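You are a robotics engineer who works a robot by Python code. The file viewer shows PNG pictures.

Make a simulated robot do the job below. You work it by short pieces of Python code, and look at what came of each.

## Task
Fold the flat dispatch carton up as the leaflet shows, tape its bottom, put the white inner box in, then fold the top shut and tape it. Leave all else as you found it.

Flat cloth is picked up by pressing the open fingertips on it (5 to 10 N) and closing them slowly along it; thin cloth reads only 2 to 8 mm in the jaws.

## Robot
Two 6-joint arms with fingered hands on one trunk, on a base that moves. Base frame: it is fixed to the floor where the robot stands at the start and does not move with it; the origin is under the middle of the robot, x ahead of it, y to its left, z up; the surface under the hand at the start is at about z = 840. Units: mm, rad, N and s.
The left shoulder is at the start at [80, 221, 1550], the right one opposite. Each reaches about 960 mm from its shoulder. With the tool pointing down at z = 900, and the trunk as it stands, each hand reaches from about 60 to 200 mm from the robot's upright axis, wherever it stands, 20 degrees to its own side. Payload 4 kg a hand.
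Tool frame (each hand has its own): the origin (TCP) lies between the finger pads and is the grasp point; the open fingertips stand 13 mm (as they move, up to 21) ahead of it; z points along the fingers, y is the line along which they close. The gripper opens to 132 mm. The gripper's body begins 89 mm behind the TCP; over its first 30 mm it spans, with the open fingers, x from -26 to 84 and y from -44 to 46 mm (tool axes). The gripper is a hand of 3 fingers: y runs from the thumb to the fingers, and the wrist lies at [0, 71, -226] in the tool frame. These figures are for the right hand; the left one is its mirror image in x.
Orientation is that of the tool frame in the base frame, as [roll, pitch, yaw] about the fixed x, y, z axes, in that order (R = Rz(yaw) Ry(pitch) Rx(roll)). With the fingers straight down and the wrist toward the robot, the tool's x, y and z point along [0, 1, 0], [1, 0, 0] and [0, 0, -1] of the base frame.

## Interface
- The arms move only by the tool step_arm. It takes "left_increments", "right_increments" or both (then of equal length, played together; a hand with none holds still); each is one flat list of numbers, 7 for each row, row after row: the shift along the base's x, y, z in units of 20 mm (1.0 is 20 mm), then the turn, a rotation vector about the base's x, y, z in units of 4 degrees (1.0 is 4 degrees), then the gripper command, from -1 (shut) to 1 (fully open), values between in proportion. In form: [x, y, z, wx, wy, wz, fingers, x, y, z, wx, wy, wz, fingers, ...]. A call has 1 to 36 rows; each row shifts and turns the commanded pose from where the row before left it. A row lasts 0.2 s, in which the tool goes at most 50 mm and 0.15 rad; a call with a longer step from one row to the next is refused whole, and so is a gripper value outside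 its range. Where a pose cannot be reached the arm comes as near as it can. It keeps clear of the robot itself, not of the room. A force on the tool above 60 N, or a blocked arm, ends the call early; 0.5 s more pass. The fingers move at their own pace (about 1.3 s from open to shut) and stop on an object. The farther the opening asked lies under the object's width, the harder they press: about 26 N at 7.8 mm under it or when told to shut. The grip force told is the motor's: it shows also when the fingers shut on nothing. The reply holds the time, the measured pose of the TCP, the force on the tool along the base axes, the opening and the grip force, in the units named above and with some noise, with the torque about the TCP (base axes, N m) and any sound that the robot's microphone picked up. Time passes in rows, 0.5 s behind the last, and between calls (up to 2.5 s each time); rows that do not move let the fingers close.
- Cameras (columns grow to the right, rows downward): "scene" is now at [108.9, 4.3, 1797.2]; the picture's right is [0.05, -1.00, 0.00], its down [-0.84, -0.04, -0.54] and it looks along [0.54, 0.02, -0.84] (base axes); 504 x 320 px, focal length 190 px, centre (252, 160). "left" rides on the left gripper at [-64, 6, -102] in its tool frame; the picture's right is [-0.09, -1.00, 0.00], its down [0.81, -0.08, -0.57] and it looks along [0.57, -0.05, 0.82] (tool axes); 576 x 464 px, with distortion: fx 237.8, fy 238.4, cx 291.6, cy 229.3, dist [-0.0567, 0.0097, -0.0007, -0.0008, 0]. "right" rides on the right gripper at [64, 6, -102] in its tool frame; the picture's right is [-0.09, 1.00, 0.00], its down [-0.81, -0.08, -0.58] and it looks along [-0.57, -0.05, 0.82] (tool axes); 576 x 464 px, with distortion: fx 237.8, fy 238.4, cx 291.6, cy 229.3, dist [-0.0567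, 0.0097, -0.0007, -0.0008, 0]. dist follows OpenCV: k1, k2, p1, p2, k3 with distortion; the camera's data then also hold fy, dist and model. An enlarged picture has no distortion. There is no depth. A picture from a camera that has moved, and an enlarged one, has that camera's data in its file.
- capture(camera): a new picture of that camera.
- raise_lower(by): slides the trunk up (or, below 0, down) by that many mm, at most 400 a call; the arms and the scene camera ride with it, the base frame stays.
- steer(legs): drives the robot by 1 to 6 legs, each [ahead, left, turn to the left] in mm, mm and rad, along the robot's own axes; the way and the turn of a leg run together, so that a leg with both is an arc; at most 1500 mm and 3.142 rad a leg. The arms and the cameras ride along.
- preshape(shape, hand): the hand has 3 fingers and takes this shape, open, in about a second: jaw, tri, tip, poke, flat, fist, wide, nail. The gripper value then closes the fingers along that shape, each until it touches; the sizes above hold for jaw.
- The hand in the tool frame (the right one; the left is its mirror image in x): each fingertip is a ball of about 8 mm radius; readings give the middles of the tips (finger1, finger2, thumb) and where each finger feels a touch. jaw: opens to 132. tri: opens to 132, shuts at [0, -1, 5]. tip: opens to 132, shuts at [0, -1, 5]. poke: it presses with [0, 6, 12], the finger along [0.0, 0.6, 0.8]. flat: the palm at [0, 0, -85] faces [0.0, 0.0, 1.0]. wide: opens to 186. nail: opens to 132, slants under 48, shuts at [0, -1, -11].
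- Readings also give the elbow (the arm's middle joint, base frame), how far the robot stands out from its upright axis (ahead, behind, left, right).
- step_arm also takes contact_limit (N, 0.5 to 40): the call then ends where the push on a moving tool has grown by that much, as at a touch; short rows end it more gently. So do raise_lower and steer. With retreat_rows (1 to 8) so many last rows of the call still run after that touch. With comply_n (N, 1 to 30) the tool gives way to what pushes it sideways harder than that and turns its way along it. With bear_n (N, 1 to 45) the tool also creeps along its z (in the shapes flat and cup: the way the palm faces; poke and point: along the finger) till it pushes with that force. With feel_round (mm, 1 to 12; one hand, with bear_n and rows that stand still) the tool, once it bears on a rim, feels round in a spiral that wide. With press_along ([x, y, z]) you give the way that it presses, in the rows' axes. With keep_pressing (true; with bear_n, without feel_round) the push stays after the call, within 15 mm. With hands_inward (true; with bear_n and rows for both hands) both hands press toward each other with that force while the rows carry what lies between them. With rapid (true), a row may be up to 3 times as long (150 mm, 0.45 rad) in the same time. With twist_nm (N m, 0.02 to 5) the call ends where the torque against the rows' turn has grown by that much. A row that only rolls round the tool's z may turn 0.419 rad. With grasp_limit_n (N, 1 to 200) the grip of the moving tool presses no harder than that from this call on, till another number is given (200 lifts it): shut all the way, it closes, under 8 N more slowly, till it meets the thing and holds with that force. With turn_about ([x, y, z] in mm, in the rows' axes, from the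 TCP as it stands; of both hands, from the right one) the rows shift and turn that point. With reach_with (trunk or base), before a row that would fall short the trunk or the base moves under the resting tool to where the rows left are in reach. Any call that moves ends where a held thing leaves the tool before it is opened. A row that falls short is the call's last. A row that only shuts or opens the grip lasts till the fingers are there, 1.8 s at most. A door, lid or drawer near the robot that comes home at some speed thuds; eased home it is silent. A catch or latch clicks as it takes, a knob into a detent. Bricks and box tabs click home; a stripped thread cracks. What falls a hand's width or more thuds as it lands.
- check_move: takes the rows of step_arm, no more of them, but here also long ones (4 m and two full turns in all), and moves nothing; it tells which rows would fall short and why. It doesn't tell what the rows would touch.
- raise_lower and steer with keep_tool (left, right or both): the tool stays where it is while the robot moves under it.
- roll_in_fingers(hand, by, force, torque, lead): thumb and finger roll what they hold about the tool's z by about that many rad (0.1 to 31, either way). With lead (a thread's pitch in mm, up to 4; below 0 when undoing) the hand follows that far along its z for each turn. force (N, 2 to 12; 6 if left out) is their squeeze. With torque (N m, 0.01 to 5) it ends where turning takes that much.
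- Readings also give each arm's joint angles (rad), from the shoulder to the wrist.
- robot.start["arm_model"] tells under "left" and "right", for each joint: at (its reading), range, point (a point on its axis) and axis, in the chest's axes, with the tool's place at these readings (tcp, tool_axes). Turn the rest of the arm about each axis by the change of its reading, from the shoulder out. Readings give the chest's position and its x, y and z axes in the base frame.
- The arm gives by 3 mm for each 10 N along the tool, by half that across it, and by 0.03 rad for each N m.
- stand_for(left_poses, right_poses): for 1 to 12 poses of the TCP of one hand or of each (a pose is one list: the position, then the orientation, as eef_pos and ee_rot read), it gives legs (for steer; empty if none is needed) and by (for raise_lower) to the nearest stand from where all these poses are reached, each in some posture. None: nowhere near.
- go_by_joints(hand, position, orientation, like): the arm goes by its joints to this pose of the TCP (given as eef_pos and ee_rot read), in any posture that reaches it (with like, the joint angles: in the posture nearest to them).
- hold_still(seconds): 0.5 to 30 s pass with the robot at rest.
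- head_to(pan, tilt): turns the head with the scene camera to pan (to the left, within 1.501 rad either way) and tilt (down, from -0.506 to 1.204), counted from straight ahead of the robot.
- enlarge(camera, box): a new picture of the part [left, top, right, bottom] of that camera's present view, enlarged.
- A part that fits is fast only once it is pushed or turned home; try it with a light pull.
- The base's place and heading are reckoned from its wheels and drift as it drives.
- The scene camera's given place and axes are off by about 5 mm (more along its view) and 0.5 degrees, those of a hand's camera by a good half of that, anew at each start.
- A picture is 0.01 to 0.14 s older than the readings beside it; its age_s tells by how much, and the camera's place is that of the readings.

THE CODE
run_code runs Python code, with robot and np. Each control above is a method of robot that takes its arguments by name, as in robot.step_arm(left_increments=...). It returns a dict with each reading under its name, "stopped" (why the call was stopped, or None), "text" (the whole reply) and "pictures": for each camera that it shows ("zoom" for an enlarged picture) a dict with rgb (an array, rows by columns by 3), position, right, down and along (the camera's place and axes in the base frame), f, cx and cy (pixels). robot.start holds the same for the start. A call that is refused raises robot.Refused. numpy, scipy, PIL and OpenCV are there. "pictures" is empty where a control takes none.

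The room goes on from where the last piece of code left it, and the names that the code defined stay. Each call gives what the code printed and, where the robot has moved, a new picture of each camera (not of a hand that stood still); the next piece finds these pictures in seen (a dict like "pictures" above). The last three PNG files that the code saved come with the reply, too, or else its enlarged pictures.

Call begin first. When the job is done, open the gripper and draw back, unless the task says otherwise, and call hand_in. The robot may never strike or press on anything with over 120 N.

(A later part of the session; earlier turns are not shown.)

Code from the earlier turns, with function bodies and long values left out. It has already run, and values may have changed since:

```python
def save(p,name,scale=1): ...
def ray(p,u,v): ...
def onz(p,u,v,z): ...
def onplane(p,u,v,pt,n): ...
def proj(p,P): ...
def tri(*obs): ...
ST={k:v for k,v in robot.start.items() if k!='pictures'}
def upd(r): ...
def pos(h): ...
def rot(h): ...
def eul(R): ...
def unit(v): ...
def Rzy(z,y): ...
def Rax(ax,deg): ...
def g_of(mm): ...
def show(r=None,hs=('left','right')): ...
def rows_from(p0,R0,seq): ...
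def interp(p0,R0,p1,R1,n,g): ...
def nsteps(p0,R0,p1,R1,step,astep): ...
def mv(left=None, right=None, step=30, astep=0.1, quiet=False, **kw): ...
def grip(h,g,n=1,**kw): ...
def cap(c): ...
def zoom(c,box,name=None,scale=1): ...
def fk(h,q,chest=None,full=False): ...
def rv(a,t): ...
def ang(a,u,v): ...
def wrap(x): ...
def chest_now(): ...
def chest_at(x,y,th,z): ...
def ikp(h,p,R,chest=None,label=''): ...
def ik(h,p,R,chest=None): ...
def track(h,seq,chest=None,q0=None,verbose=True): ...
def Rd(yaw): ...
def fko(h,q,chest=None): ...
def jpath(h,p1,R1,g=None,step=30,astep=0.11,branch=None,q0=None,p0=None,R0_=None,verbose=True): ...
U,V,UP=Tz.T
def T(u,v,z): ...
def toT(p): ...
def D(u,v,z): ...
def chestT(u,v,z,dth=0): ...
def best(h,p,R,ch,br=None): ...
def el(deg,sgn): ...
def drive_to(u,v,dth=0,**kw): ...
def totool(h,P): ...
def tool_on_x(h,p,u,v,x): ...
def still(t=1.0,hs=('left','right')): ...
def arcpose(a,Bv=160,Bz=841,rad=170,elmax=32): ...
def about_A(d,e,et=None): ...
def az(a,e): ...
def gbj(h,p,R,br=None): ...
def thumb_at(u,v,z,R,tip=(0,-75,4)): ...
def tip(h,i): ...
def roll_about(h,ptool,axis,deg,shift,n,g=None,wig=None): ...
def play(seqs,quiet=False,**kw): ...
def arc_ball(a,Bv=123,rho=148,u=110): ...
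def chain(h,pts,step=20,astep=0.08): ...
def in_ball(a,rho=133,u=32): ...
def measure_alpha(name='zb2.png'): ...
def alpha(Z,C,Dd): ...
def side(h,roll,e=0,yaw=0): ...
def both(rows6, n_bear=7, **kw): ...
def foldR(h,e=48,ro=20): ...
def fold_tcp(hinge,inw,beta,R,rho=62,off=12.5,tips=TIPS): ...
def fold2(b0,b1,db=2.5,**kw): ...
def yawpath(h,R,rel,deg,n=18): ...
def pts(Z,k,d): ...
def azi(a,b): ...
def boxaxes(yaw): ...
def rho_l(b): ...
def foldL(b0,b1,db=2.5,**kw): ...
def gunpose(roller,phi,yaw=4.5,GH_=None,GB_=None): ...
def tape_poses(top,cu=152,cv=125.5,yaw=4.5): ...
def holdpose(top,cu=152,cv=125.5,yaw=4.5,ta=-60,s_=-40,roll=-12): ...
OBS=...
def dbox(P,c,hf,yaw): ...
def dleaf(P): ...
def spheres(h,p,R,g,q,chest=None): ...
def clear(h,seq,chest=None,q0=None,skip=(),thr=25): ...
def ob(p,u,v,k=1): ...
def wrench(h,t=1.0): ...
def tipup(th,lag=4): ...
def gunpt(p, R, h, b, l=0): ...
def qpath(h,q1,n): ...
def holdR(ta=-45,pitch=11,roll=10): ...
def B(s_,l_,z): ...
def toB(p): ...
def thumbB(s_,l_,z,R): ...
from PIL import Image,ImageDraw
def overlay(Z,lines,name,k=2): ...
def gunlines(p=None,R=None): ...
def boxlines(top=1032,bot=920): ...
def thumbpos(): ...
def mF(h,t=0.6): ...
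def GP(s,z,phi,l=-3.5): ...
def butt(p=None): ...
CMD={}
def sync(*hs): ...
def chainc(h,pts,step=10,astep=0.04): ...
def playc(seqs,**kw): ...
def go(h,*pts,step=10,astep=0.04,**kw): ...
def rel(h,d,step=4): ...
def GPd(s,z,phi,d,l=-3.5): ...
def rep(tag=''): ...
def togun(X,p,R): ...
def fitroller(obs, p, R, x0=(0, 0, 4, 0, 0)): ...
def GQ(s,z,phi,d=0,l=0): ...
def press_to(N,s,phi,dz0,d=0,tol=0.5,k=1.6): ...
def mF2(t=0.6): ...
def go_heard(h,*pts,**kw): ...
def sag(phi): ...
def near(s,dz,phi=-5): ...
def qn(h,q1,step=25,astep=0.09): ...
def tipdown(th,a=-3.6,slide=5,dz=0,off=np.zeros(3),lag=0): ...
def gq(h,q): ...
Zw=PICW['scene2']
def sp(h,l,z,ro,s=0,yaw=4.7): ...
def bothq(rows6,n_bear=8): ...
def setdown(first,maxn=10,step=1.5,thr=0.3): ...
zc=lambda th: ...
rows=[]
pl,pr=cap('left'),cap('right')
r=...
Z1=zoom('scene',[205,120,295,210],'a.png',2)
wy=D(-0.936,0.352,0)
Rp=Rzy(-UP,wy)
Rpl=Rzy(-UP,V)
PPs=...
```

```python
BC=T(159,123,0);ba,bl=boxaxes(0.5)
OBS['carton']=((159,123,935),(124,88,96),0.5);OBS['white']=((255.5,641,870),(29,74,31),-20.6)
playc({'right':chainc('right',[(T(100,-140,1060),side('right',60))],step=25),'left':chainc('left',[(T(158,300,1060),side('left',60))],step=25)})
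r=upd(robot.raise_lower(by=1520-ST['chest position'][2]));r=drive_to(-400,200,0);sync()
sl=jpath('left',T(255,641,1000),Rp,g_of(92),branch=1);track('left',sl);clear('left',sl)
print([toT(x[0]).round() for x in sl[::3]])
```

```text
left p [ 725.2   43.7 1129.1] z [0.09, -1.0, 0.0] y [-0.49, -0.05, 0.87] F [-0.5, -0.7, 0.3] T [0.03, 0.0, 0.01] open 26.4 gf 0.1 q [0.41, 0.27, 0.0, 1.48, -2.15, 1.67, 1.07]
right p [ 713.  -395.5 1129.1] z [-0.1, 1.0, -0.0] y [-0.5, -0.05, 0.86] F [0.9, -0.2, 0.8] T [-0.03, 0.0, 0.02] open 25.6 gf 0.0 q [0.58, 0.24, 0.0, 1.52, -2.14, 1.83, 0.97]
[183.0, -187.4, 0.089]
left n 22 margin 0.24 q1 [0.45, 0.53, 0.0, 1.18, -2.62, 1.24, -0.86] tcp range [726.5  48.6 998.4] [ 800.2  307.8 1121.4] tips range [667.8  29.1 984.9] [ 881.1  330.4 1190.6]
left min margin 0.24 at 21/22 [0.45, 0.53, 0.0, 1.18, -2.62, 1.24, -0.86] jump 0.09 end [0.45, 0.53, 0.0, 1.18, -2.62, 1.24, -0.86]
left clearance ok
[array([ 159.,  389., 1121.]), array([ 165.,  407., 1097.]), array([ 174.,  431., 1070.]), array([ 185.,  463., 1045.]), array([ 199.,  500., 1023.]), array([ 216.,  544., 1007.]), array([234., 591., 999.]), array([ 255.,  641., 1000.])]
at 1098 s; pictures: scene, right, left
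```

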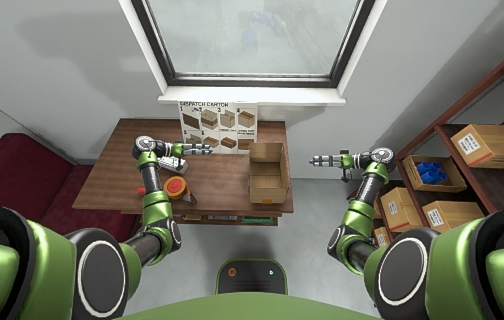

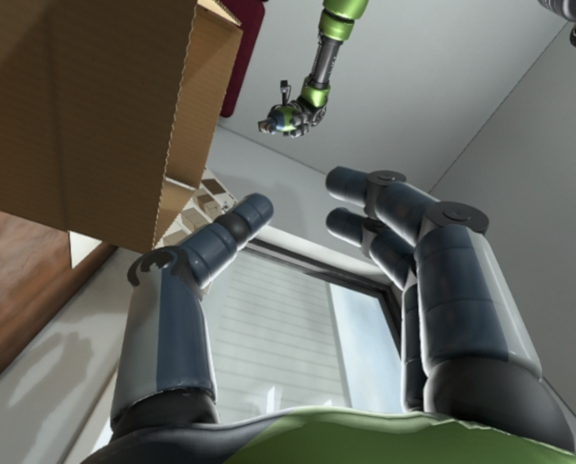

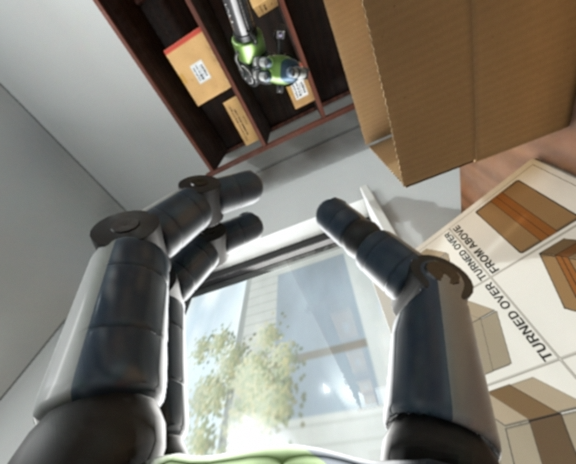

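```python
r=playc({'left':sl});show(r,('left',))
def wlines(c,yaw,z0=840,H=60,L=147.5,Wd=58):
    a=D(np.cos(np.radians(yaw)),np.sin(np.radians(yaw)),0);l=np.cross(UP,a);cs=[(1,1),(1,-1),(-1,-1),(-1,1),(1,1)]
    return [([T(c[0],c[1],z)+a*i*Wd/2+l*j*L/2 for i,j in cs],col) for z,col in ((z0,(0,255,0)),(z0+H,(255,0,0)))]
pl=cap('left');overlay(pl,wlines((255.5,641),-20.6),'a.png')
```

```text
left p [799.8 307.2 999.5] z [-0.0, -0.01, -1.0] y [-0.96, 0.27, 0.0] F [-0.4, 0.7, 0.2] T [0.01, 0.01, -0.01] open 91.6 gf 0.0 q [0.45, 0.52, 0.0, 1.2, -2.62, 1.24, -0.86]
left joints allow a turn about the tool's z of: [1.396, -0.349]
at 1103 s; pictures: scene, left, a.png
```

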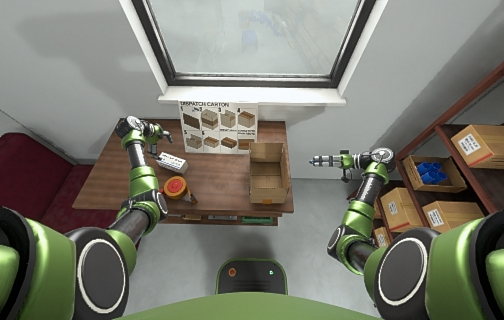

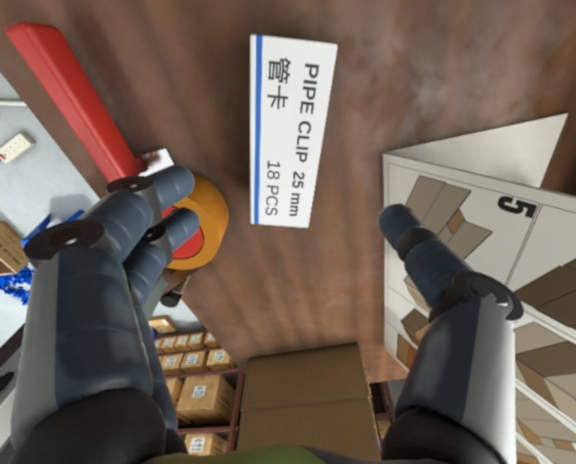

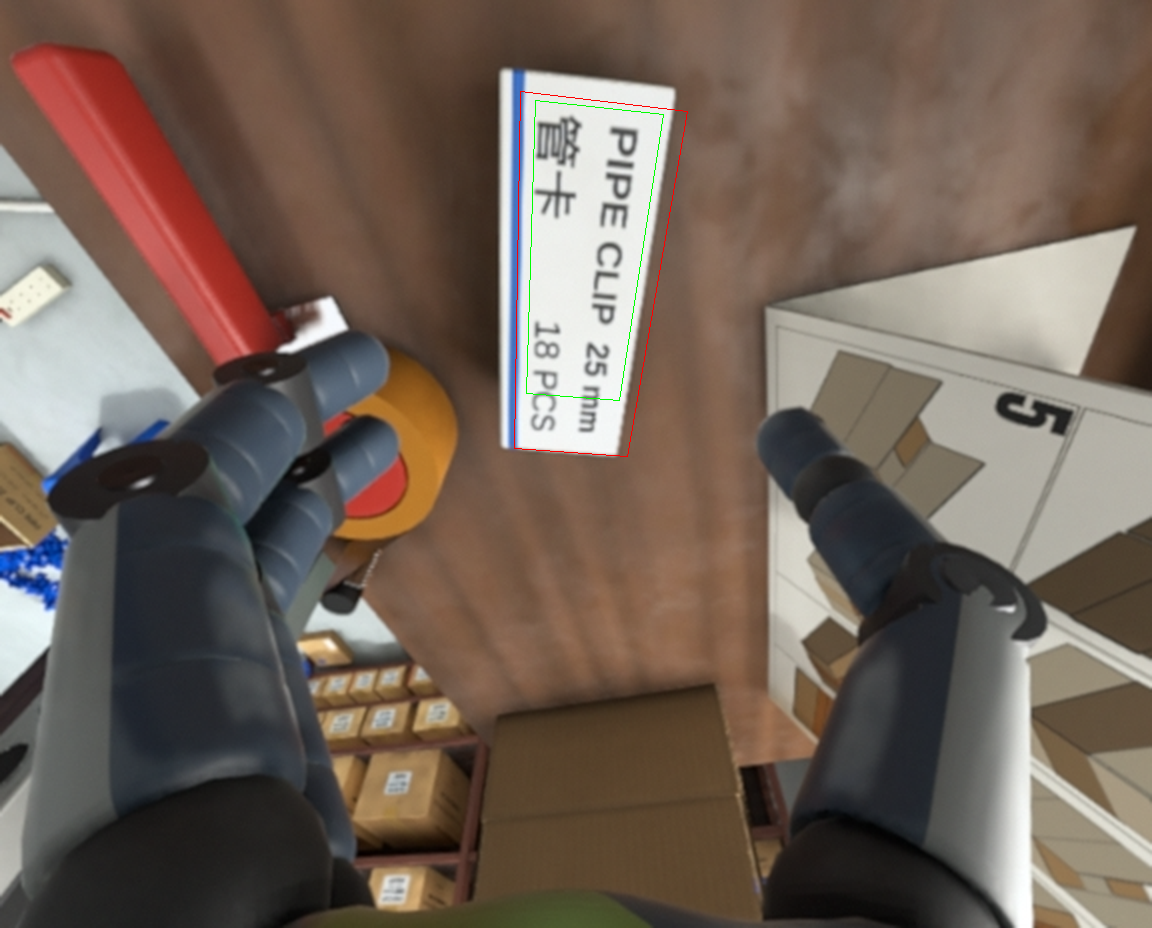

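```python
C=[(501,69),(674,88),(617,455),(502,447)]
go('left',(T(252,643,945),Rp),step=15)
pl2=cap('left');save(pl2,'a.png',2)
for z in (900,905):
    P=np.array([toT(onz(pl,u/2,v/2,z)) for u,v in C]);print(P.round(1),P.mean(0),[np.linalg.norm(P[i]-P[(i+1)%4]).round(1) for i in range(4)])
    print(proj(pl2,[T(*x) for x in P])*2)
```

```text
[[250.2 728.  900. ]
 [305.2 707.6 900. ]
 [251.9 564.3 900. ]
 [196.5 584.6 900. ]] [250.9 646.1 900. ] [np.float64(58.7), np.float64(152.9), np.float64(59.0), np.float64(153.1)]
[[475.4  56.8]
 [714.8  83.6]
 [627.9 533.9]
 [488.  525.1]]
[[250.7 727.4 905. ]
 [304.4 707.5 905. ]
 [252.4 567.8 905. ]
 [198.4 587.6 905. ]] [251.5 647.6 905. ] [np.float64(57.2), np.float64(149.1), np.float64(57.5), np.float64(149.3)]
[[474.4  56.3]
 [716.2  83.4]
 [628.2 536.4]
 [487.5 527.6]]
at 1104 s; pictures: scene, left, a.png
```

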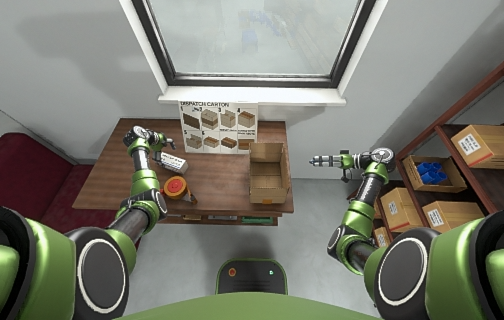

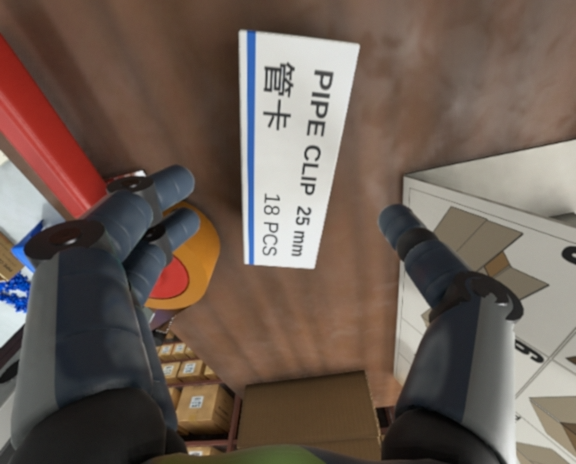

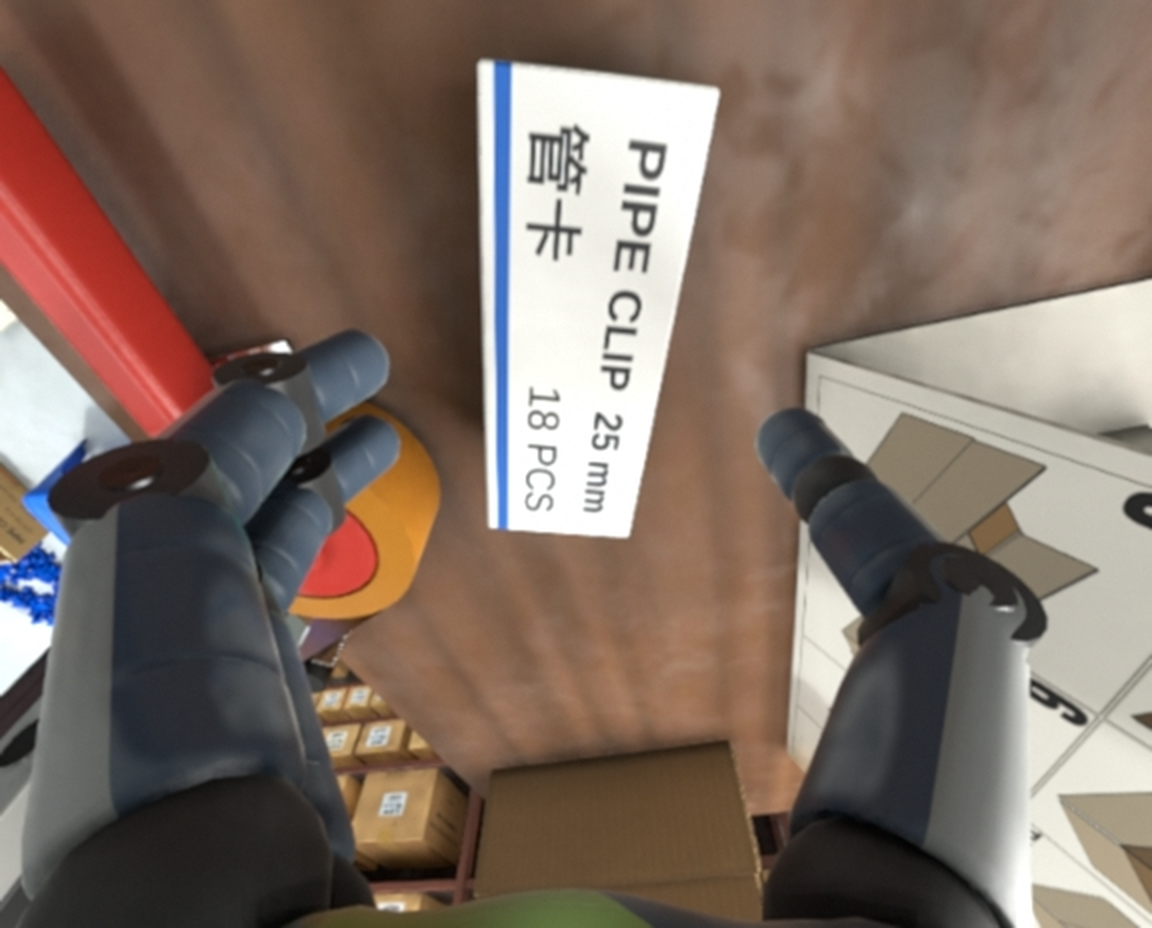

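```python
go('left',(T(251.3,645.5,915),Rp),(T(251.3,645.5,878),Rp),step=8)
print(mF('left'))
r=playc({'left':[(*CMD['left'],-1.0)]*7},grasp_limit_n=22);show(r,('left',))
go('left',(T(251.3,645.5,900),Rp),step=4);wrench('left')
save(cap('left'),'a.png',1)
```

```text
[-0.3 -0.  -0.1]
left p [797.9 312.4 877.4] z [-0.0, -0.01, -1.0] y [-0.96, 0.27, 0.0] F [-0.5, 0.9, -0.3] T [0.02, -0.02, -0.01] open 0.0 gf 22.3 q [0.46, 0.61, 0.0, 0.69, -2.48, 0.89, -1.14]
left_mean force: [-0.11, 0.13, -0.03] | right_mean force: [-0.06, 0.08, -0.03] | left joints allow a turn about the tool's z of: [0.349, -0.349]
left F [-0.25, 0.06, -0.16] T [0.01, 0.01, 0.01] p [253.3 644.8 898.6] open 0.0 touch None
at 1116 s; pictures: scene, left, a.png
```

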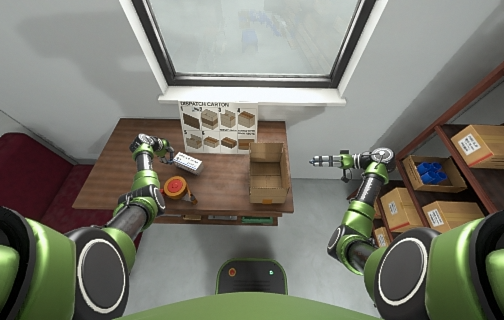

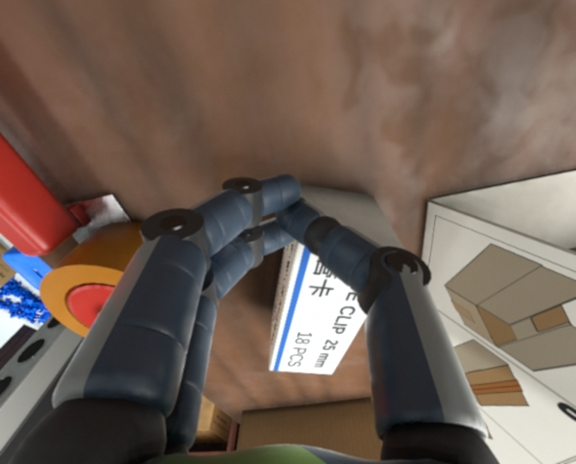

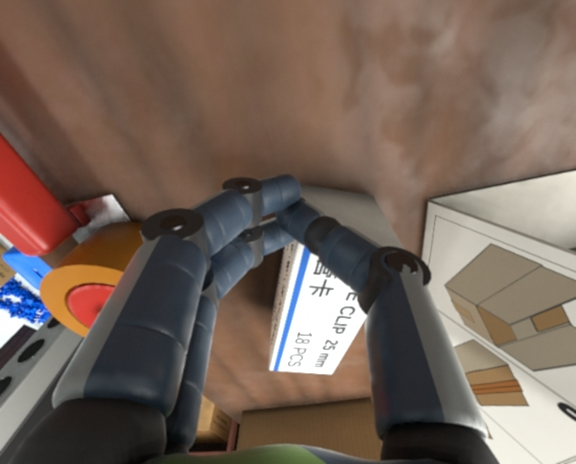

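```python
print(r['text'])
go('left',(T(251.3,645.5,905),Rp),(T(245,620,1000),Rp,g_of(92)),step=12)
playc({'left':[(*CMD['left'],g_of(92))]*4})
pl=cap('left');save(pl,'a.png',2)
Z1=zoom('scene',[150,130,230,200],'b.png',2)
```

```text
time: 1113.0
left_eef_pos: [797.9, 312.4, 877.4]
left_ee_rot: [-3.142, -0.007, -1.842]
left_wrist_force: [-0.5, 0.9, -0.3]
left_mean force: [-0.11, 0.13, -0.03]
left_ft_torque: [0.02, -0.02, -0.01]
left_opening: 0.0
left_finger_force: 22.3
left_shape: jaw
left_fingertips: [[-11.3, 3.2, 4.2], [12.0, 1.4, 4.5], [0.1, 0.1, 1.1]]
left_joint angles: [0.463, 0.609, 0.0, 0.688, -2.485, 0.894, -1.136]
left_elbow: [453.6, 168.3, 1235.8]
right_eef_pos: [712.7, -395.1, 1128.5]
right_ee_rot: [1.575, 0.527, -3.045]
right_wrist_force: [0.0, -0.6, 1.4]
right_mean force: [-0.06, 0.08, -0.03]
right_ft_torque: [0.02, 0.0, 0.05]
right_opening: 25.6
right_finger_force: 0.1
right_shape: jaw
right_fingertips: [[11.7, 21.0, 5.6], [-12.3, 21.2, 5.7], [-0.1, -22.0, 5.1]]
right_joint angles: [0.578, 0.234, 0.0, 1.527, -2.136, 1.831, 0.976]
right_elbow: [398.8, -459.9, 1164.8]
left joints allow a turn about the tool's z of: [0.349, -0.349]
trunk travel left (down, up): [-773.0, 67.0]
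robot x, y, heading: [183.0, -187.3, 0.089]
stands out: [706.0, 290.0, 537.0, 540.0]
chest position: [189.9, -189.5, 1520.9]
chest axes: [[0.9962, 0.0873, -0.0027], [-0.0873, 0.9962, -0.0002], [0.0027, 0.0004, 1.0]]
head pan, tilt: [0.0, 0.998]
at 1119 s; pictures: scene, left, a.png, b.png
```

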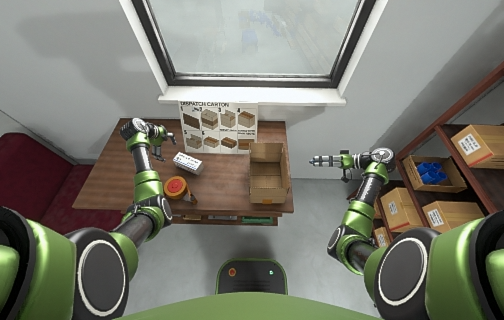

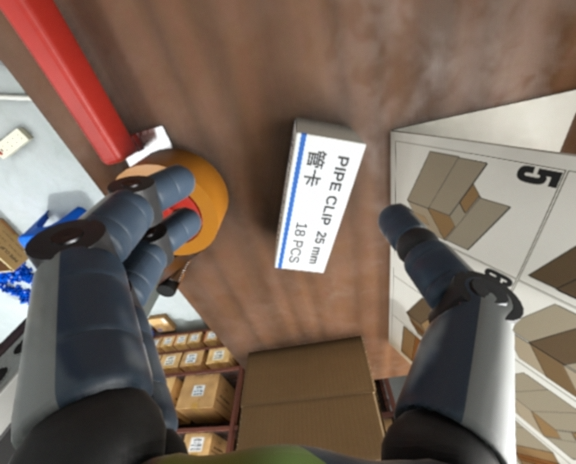

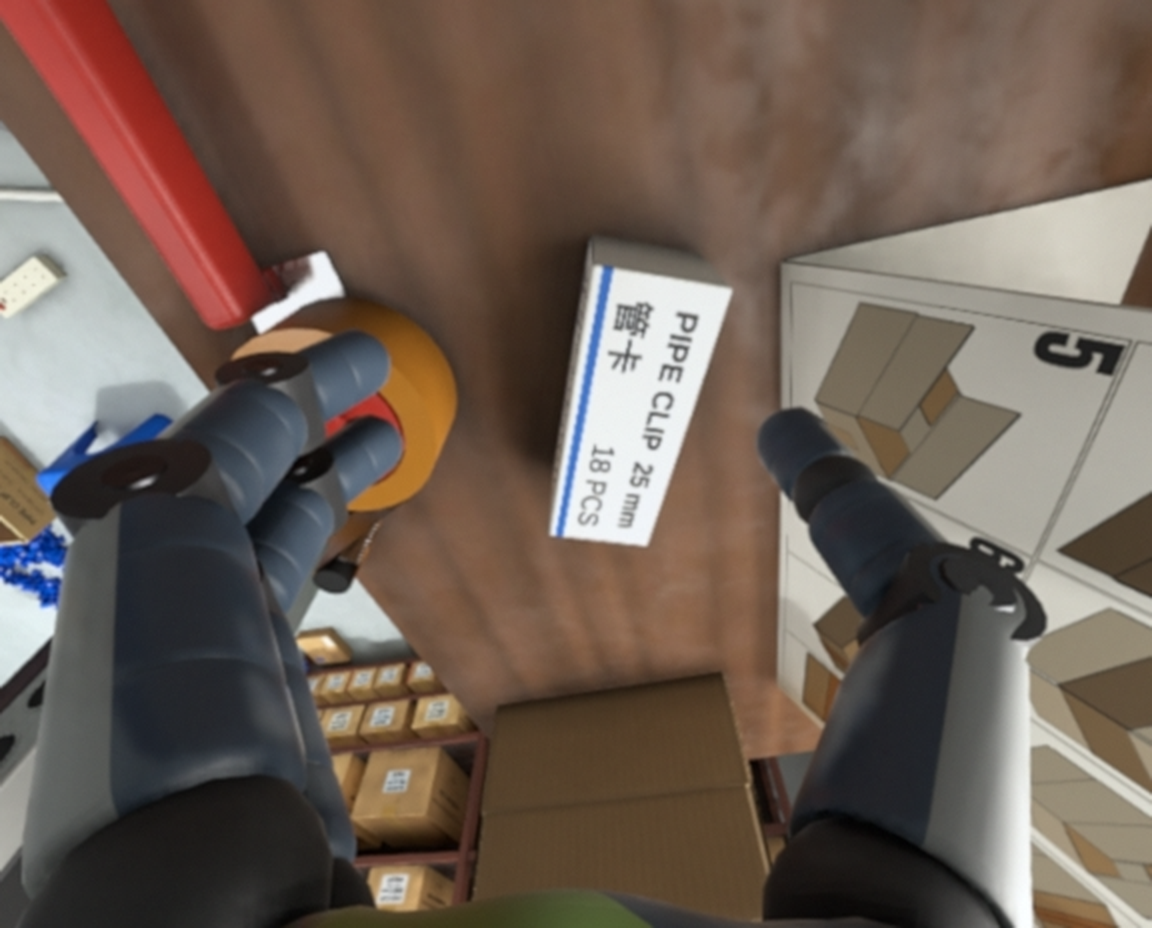

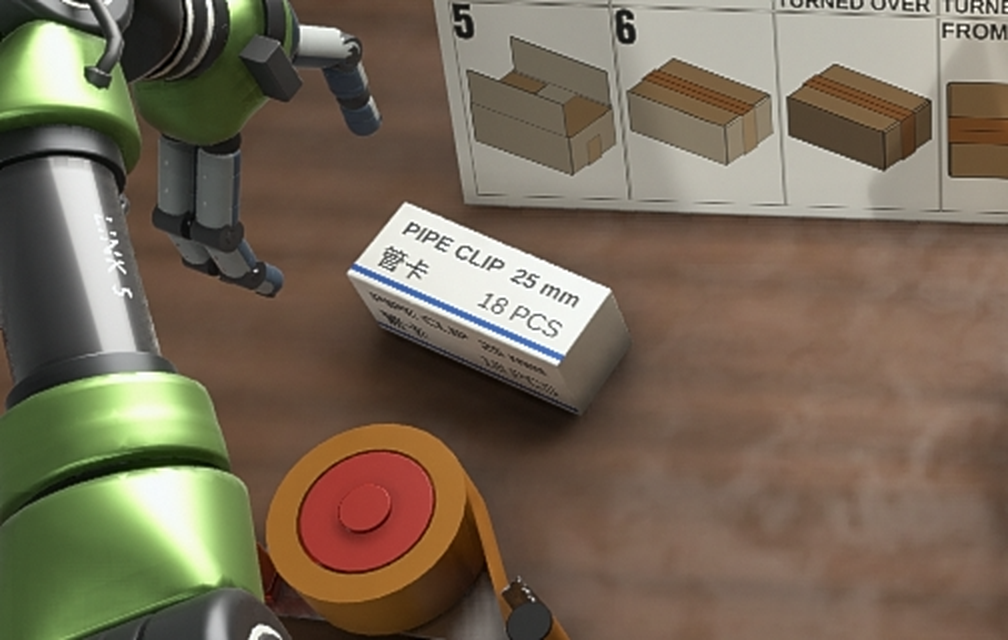

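```python
C=[(593,264),(732,290),(647,546),(550,536)]
P=np.array([toT(onz(pl,u/2,v/2,903)) for u,v in C]);print(P.round(1),P.mean(0),[np.linalg.norm(P[i]-P[(i+1)%4]).round(1) for i in range(4)])
lg=(P[0]+P[1]-P[2]-P[3]);wyaw=np.degrees(np.arctan2(lg[1],lg[0]))-90;wc=P.mean(0);print(wyaw)
OBS['white']=((wc[0],wc[1],871),(29,75,32),wyaw)
Rp=Rzy(-UP,-az(wyaw,0))
sl=chainc('left',[(T(wc[0],wc[1],960),Rp,g_of(86)),(T(wc[0],wc[1],880),Rp,g_of(86))],step=10);track('left',sl);clear('left',sl,skip=('white',))
playc({'left':sl});print(mF('left'),ST.get('left_touch'))
save(cap('left'),'a.png',2)
```

```text
[[255.1 636.5 903. ]
 [308.  611.7 903. ]
 [245.8 474.6 903. ]
 [193.  497.8 903. ]] [250.5 555.1 903. ] [np.float64(58.5), np.float64(150.5), np.float64(57.6), np.float64(151.9)]
-24.278492888833696
left min margin 0.21 at 7/16 [0.31, 0.42, 0.0, 1.24, -2.65, 1.16, -0.82] jump 0.05 end [0.31, 0.46, 0.0, 0.94, -2.57, 0.93, -0.97]
left clearance ok
[ 0.   0.2 -0.2] [None, [13.5, 22.4, 14.5], [1.8, -23.9, 14.9]]
at 1123 s; pictures: scene, left, a.png
```

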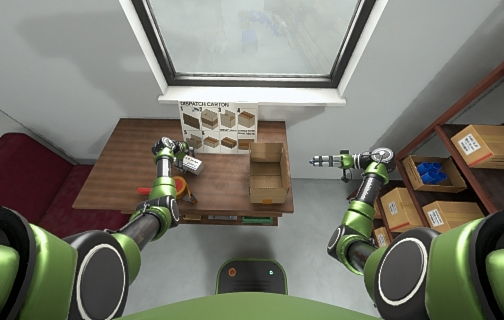

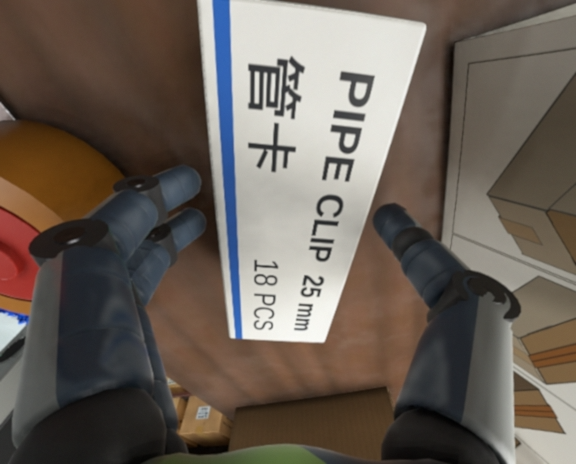

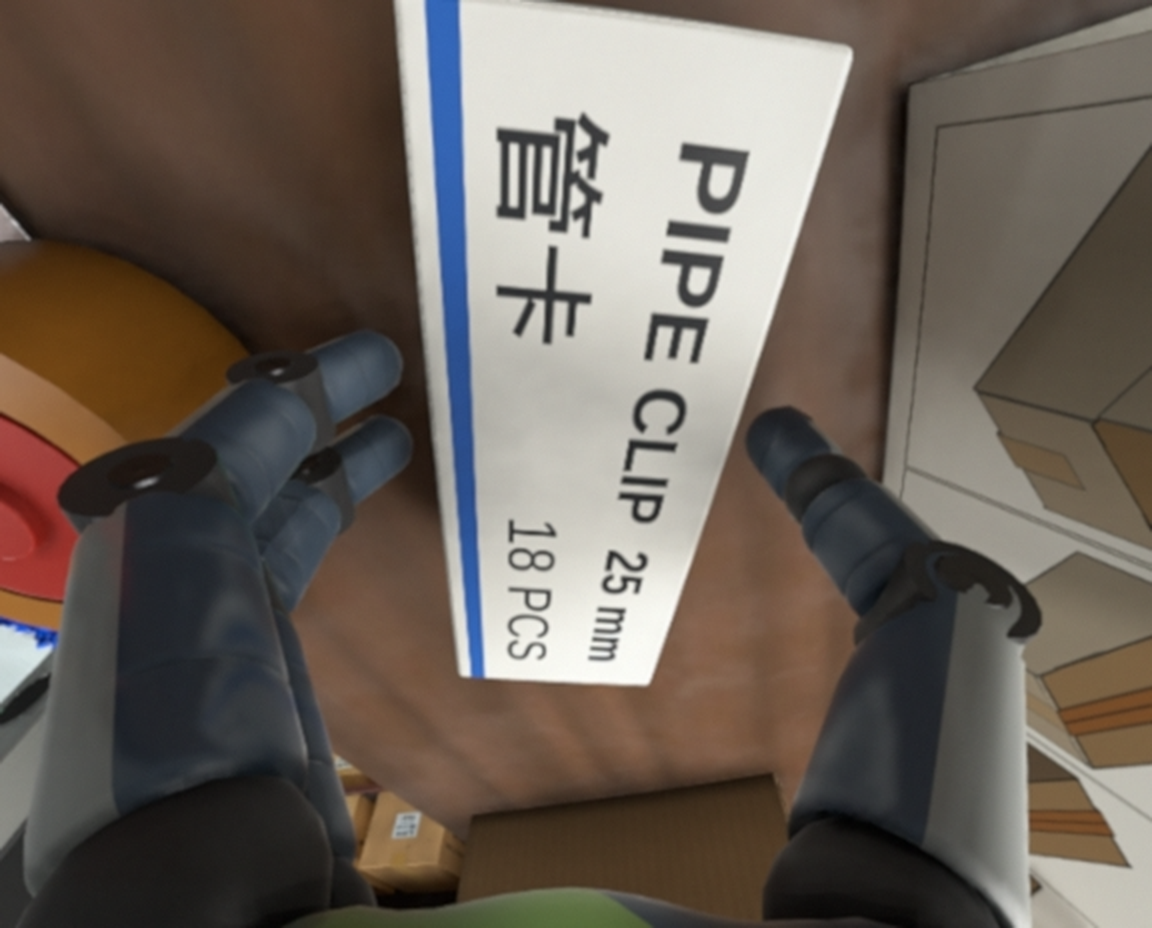

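```python
tiles=[]
for w in (66,59,55):
    r=playc({'left':[(*CMD['left'],g_of(w))]*2})
    print(w,r['time'],r['left_opening'],r['left_finger_force'],r.get('left_touch'),r['left_wrist_force'],r['left_fingertips'])
    tiles.append(np.array(r['pictures']['left']['rgb']).astype('uint8'))
r=upd(robot.hold_still(seconds=1.0));print(r['left_opening'],r['left_finger_force'],r.get('left_touch'))
tiles.append(np.array(cap('left')['rgb']).astype('uint8'))
Image.fromarray(np.vstack([np.hstack(tiles[:2]),np.hstack(tiles[2:])])).save('a.png')
```

```text
66 1125.0 66.6 0.1 None [0.7, -0.6, 0.5] [[-12.1, 40.7, 5.0], [12.3, 41.0, 5.0], [0.2, -42.3, 4.2]]
Traceback (most recent call last):
  File "code197", line 5, in <module>
    tiles.append(np.array(r['pictures']['left']['rgb']).astype('uint8'))
                          ~~~~~~~~~~~~~^^^^^^^^
KeyError: 'left'
at 1125 s; pictures: scene, left
```

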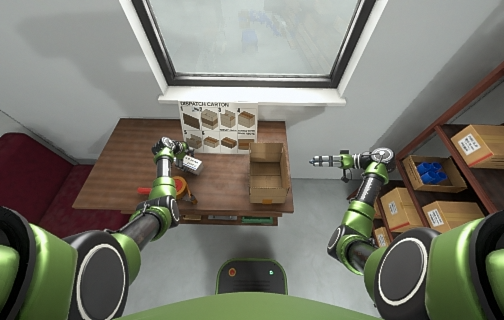

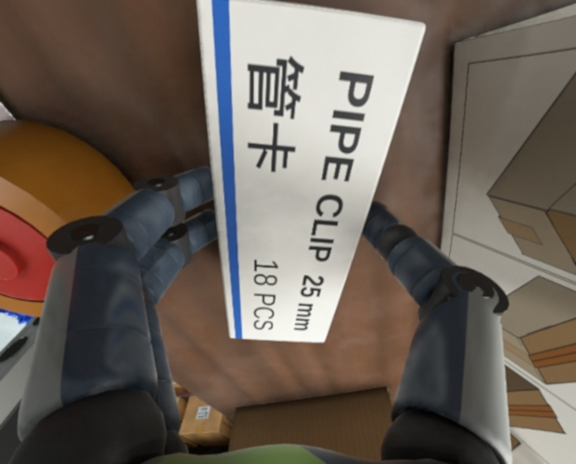

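```python
tiles=[]
for w in (59,55):
    r=playc({'left':[(*CMD['left'],g_of(w))]*2})
    print(w,r['time'],r['left_opening'],r['left_finger_force'],r.get('left_touch'),r['left_wrist_force'],r['left_fingertips'])
    tiles.append(np.array(cap('left')['rgb']).astype('uint8'))
r=upd(robot.hold_still(seconds=1.0));print(r['left_opening'],r['left_finger_force'],r.get('left_touch'))
tiles.append(np.array(cap('left')['rgb']).astype('uint8'))
Image.fromarray(np.hstack(tiles)).save('a.png')
```

```text
59 1126.3 59.7 0.1 None [-0.5, 0.2, -0.6] [[-12.3, 36.2, 4.8], [12.4, 37.6, 6.0], [-0.1, -38.9, 4.6]]
55 1127.5 55.2 1.1 [[-11.6, 28.4, 5.9], [11.6, 29.5, 4.8], [-0.3, -29.1, 4.0]] [-0.1, 0.1, 0.7] [[-11.7, 35.9, 4.8], [12.2, 36.4, 4.8], [-0.2, -36.2, 4.4]]
55.4 1.7 [[-10.7, 29.6, 4.5], [11.4, 29.3, 5.3], [0.2, -29.5, 3.8]]
at 1129 s; pictures: scene, left, a.png
```

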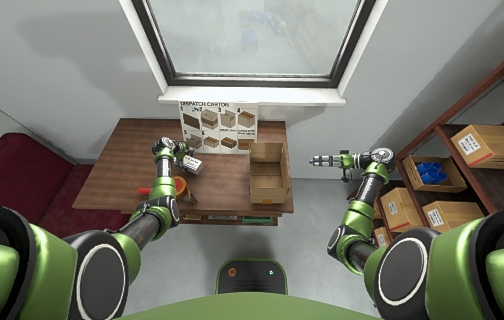

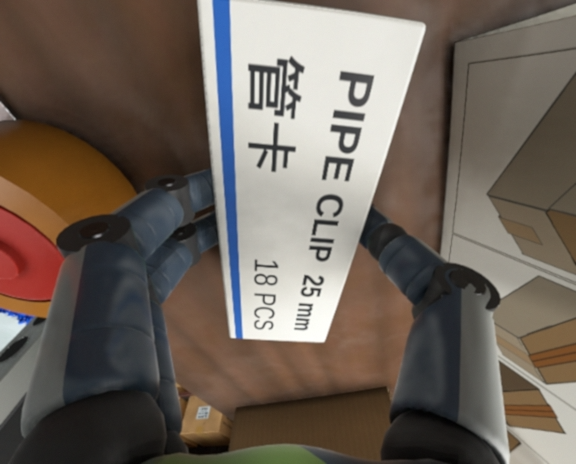

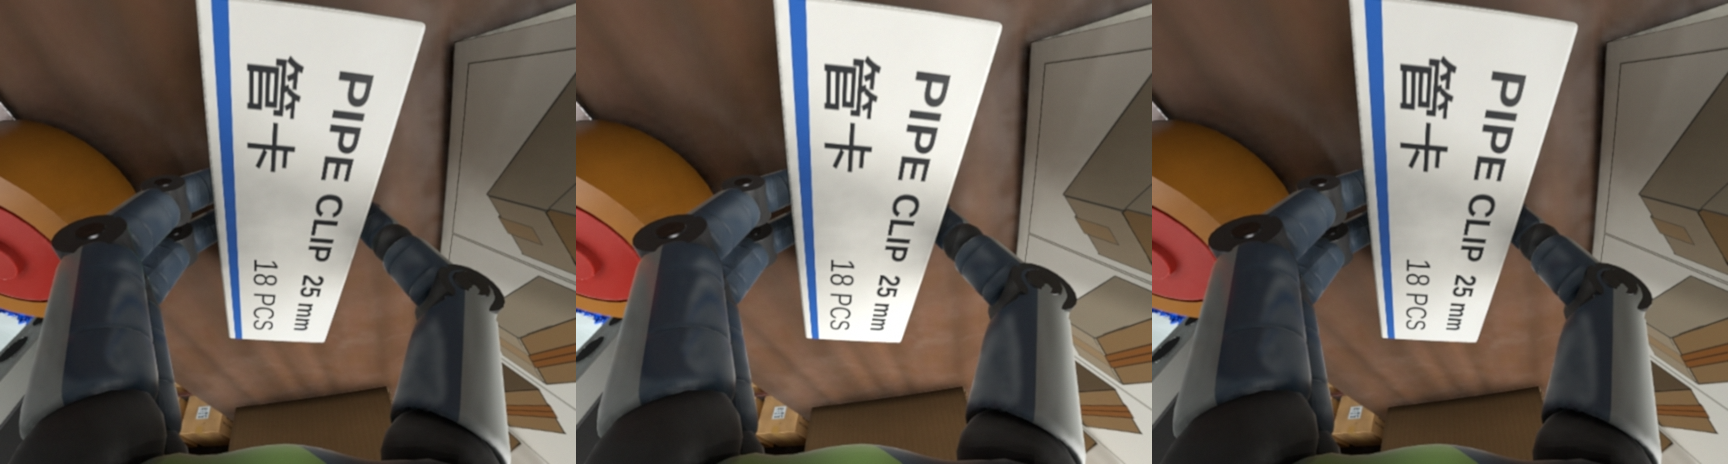

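```python
tiles=[]
r=playc({'left':[(*CMD['left'],g_of(51.5))]*1})
print(r['time'],r['left_opening'],r['left_finger_force'],r.get('left_touch'),r['left_wrist_force'],r['left_fingertips'])
tiles.append(np.array(cap('left')['rgb']).astype('uint8'))
r=upd(robot.hold_still(seconds=0.5));print(r['left_opening'],r['left_finger_force'],r.get('left_touch'))
tiles.append(np.array(cap('left')['rgb']).astype('uint8'))
Image.fromarray(np.hstack(tiles)).save('a.png')
```

```text
1129.6 53.3 6.7 [[-11.2, 28.9, 4.8], [11.8, 28.8, 4.5], [0.6, -27.6, 4.0]] [0.4, -1.3, -0.4] [[-12.0, 34.5, 5.0], [12.2, 35.4, 4.6], [-0.3, -35.3, 4.5]]
53.5 6.5 [[-10.9, 29.4, 5.4], [12.1, 28.7, 4.7], [0.5, -28.5, 4.0]]
at 1130 s; pictures: scene, a.png
```

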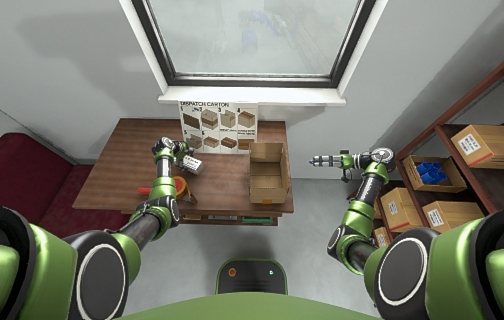

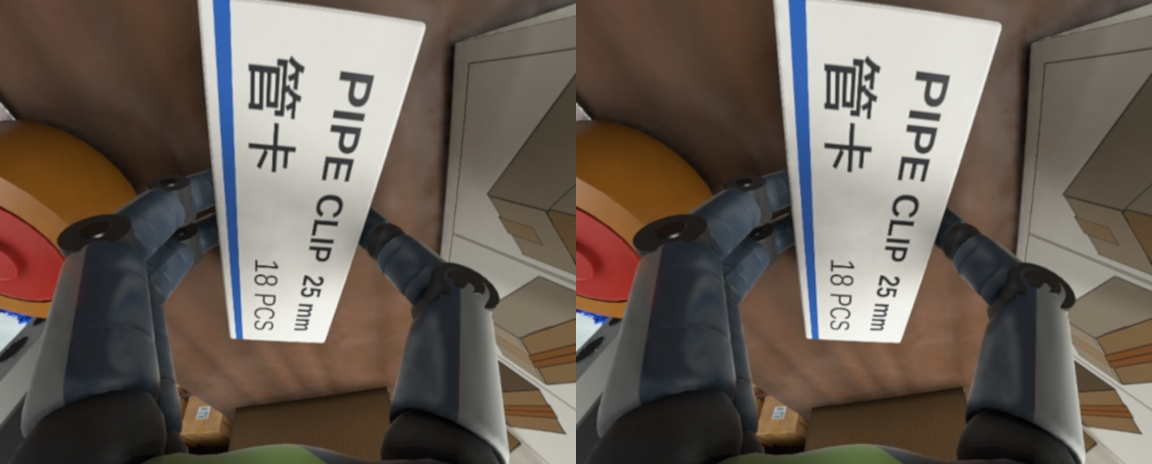

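```python
tiles=[]
rel('left',UP*12,step=3);wrench('left',1.0);tiles.append(np.array(cap('left')['rgb']).astype('uint8'))
wrench('left',2.0);tiles.append(np.array(cap('left')['rgb']).astype('uint8'))
Image.fromarray(np.hstack(tiles)).save('a.png')
```

```text
left F [-0.04, -0.26, -1.48] T [0.01, -0.01, 0.02] p [250.6 555.4 891.8] open 53.5 touch [[-10.7, 29.2, 5.0], [12.2, 28.9, 5.1], [0.1, -27.5, 4.0]]
left F [-0.15, -0.19, -1.27] T [-0.0, -0.01, 0.01] p [250.5 555.4 891.7] open 53.5 touch [[-10.5, 28.8, 5.2], [12.8, 29.1, 4.7], [0.7, -28.4, 4.0]]
at 1134 s; pictures: scene, left, a.png
```

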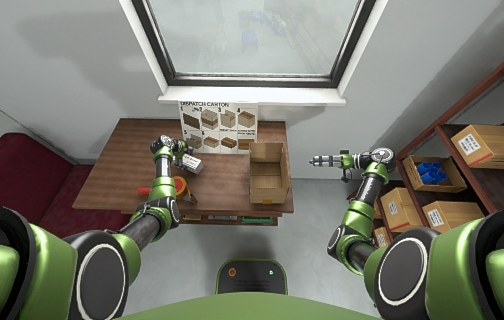

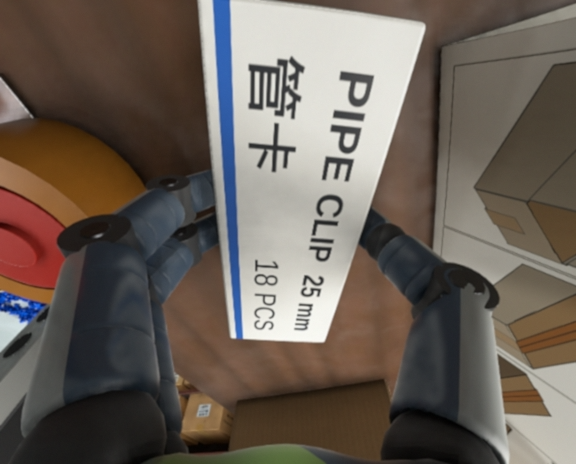

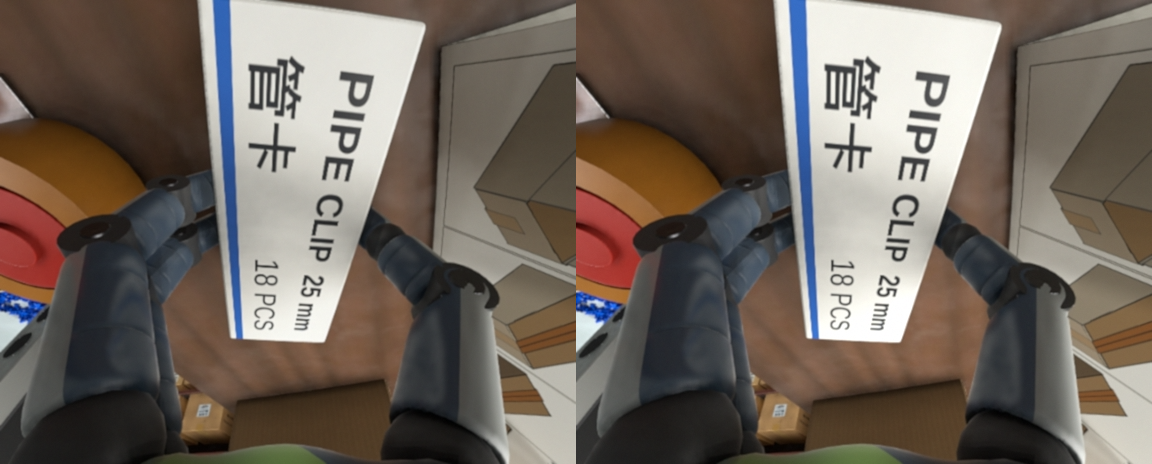

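```python
Rpl=Rzy(-UP,bl)
sl=chainc('left',[(T(245,550,960),Rp),(T(200,450,1080),Rax(UP,-32)@Rp),(T(170,320,1100),Rax(UP,-52)@Rp),(B(0,0,1100),Rpl)],step=14,astep=0.05)
track('left',sl);clear('left',sl,skip=('white',))
r=playc({'left':sl});wrench('left',0.6)
pl=cap('left');overlay(pl,boxlines(1029,845),'a.png')
Z1=zoom('scene',[215,110,315,210],'b.png',2)
```

```text
left min margin 0.20 at 26/42 [-0.06, 0.34, 0.0, 1.78, -2.46, 1.81, -0.99] jump 0.06 end [-0.44, 0.48, 0.0, 1.56, -2.52, 1.67, -0.94]
left clearance ok
left F [-0.18, -0.23, -1.58] T [0.04, 0.02, -0.03] p [ 158.6  124.4 1101.3] open 53.6 touch [[-11.1, 29.3, 4.5], [12.1, 29.5, 5.4], [-1.2, -28.5, 4.1]]
at 1145 s; pictures: scene, left, a.png, b.png
```

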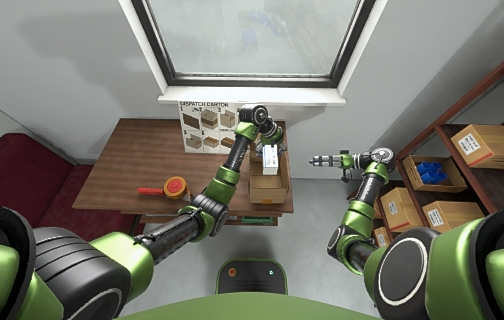

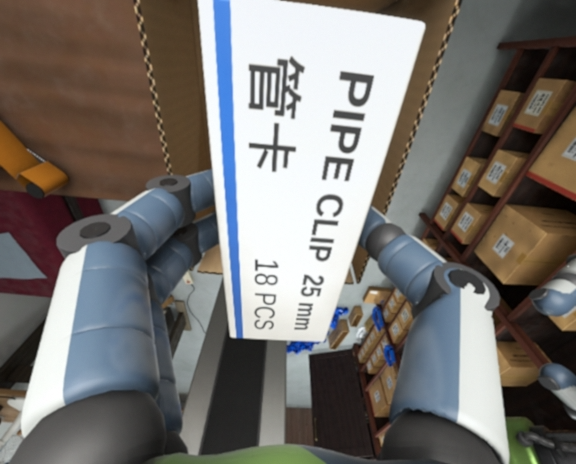

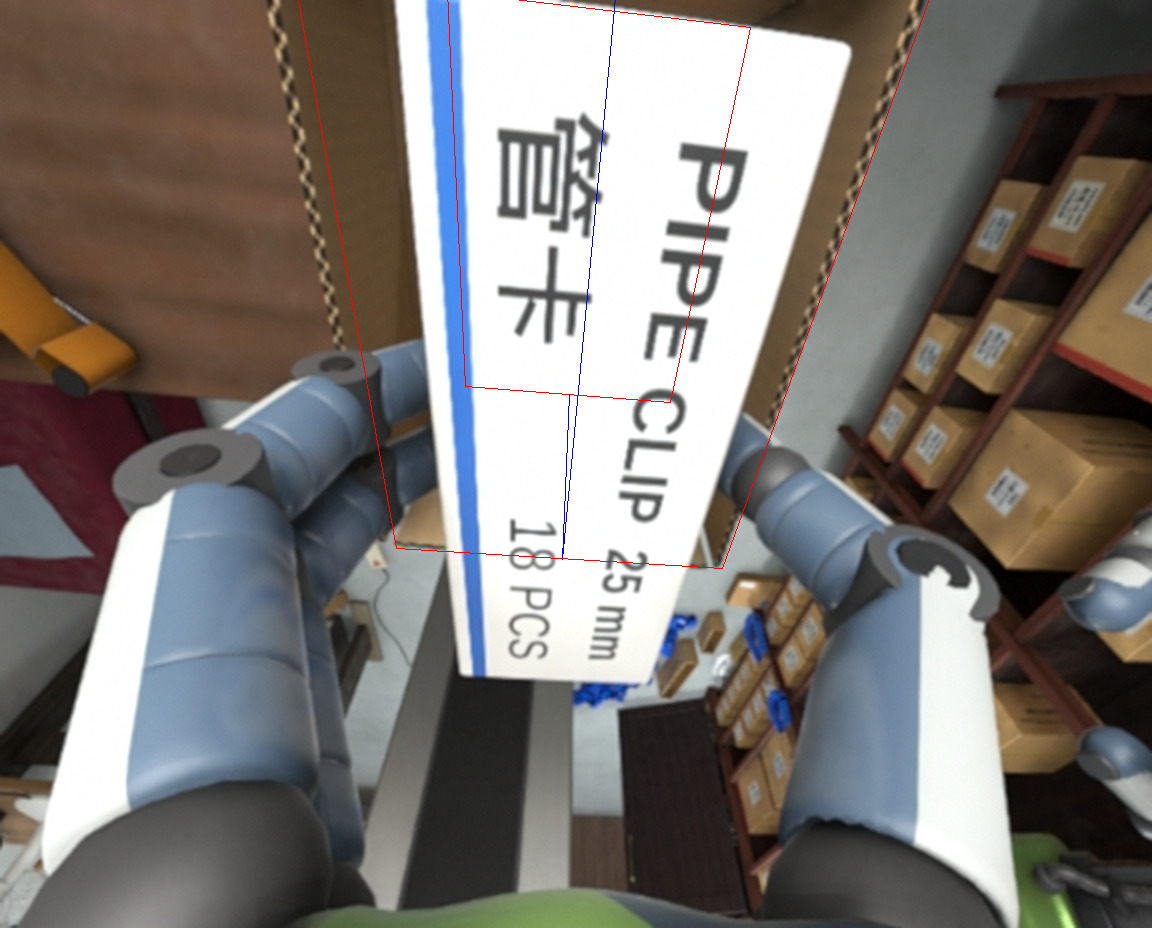

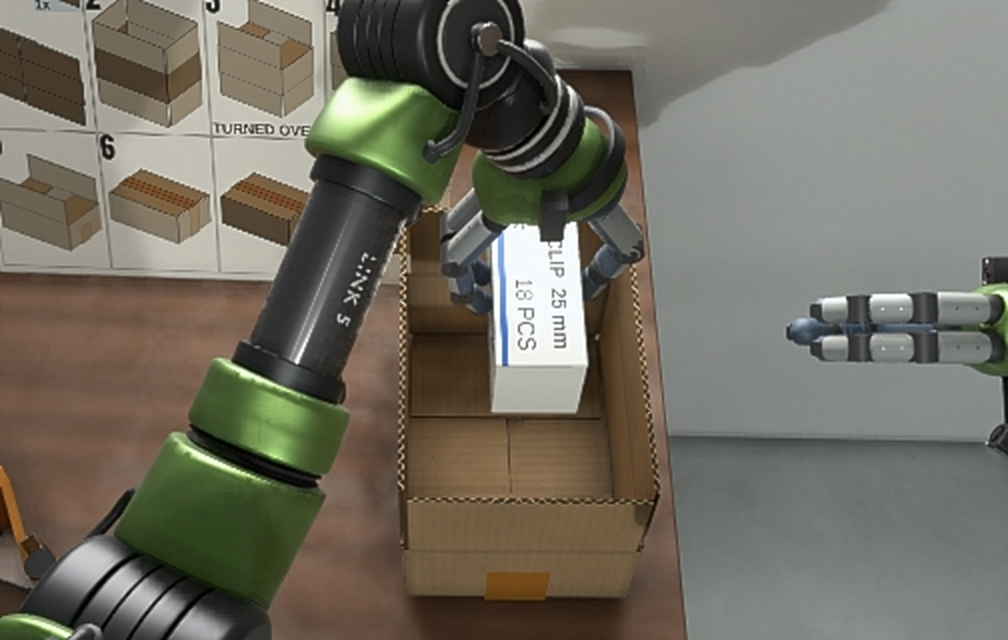

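```python
BC=BC+bl*4.5
sl=chainc('left',[(B(0,0,1060),Rpl),(B(0,0,903),Rpl)],step=10);track('left',sl)
r=playc({'left':sl},contact_limit=5) if False else playc({'left':sl[:12]})
F=mF('left');print(F,toT(pos('left')))
if abs(F[2]+1.4)<1.2 and np.abs(F[:2]).max()<1.2:
    playc({'left':sl[12:]});F=mF('left');print(F,toT(pos('left')))
    for z in (896,892,890,888.5,887,885.5,884):
        go('left',(B(0,0,z),Rpl),step=3);F=mF('left',0.5);print(z,F.round(1),toT(pos('left')))
        if F[2]>-0.2:break
save(cap('left'),'a.png',2)
```

```text
left min margin 0.34 at 5/21 [-0.43, 0.43, 0.0, 1.48, -2.52, 1.57, -1.02] jump 0.04 end [-0.43, 0.42, 0.0, 1.07, -2.48, 1.23, -1.27]
[ 0.2  0.1 -1.4] [160.1 129.4 990.6]
[ 0.   0.1 -1.8] [160.5 129.9 905.1]
896 [-0.6  0.2 -1.4] [158.7 131.3 896.4]
892 [-0.2 -0.  -1.6] [158.8 130.5 891.1]
890 [ 0.2 -0.1 -1.5] [157.9 129.3 890.8]
888.5 [-0.1  0.  -0.6] [158.4 129.6 890. ]
887 [-0.4  0.4  3.2] [159.1 130.3 889.3]
at 1157 s; pictures: scene, left, a.png
```

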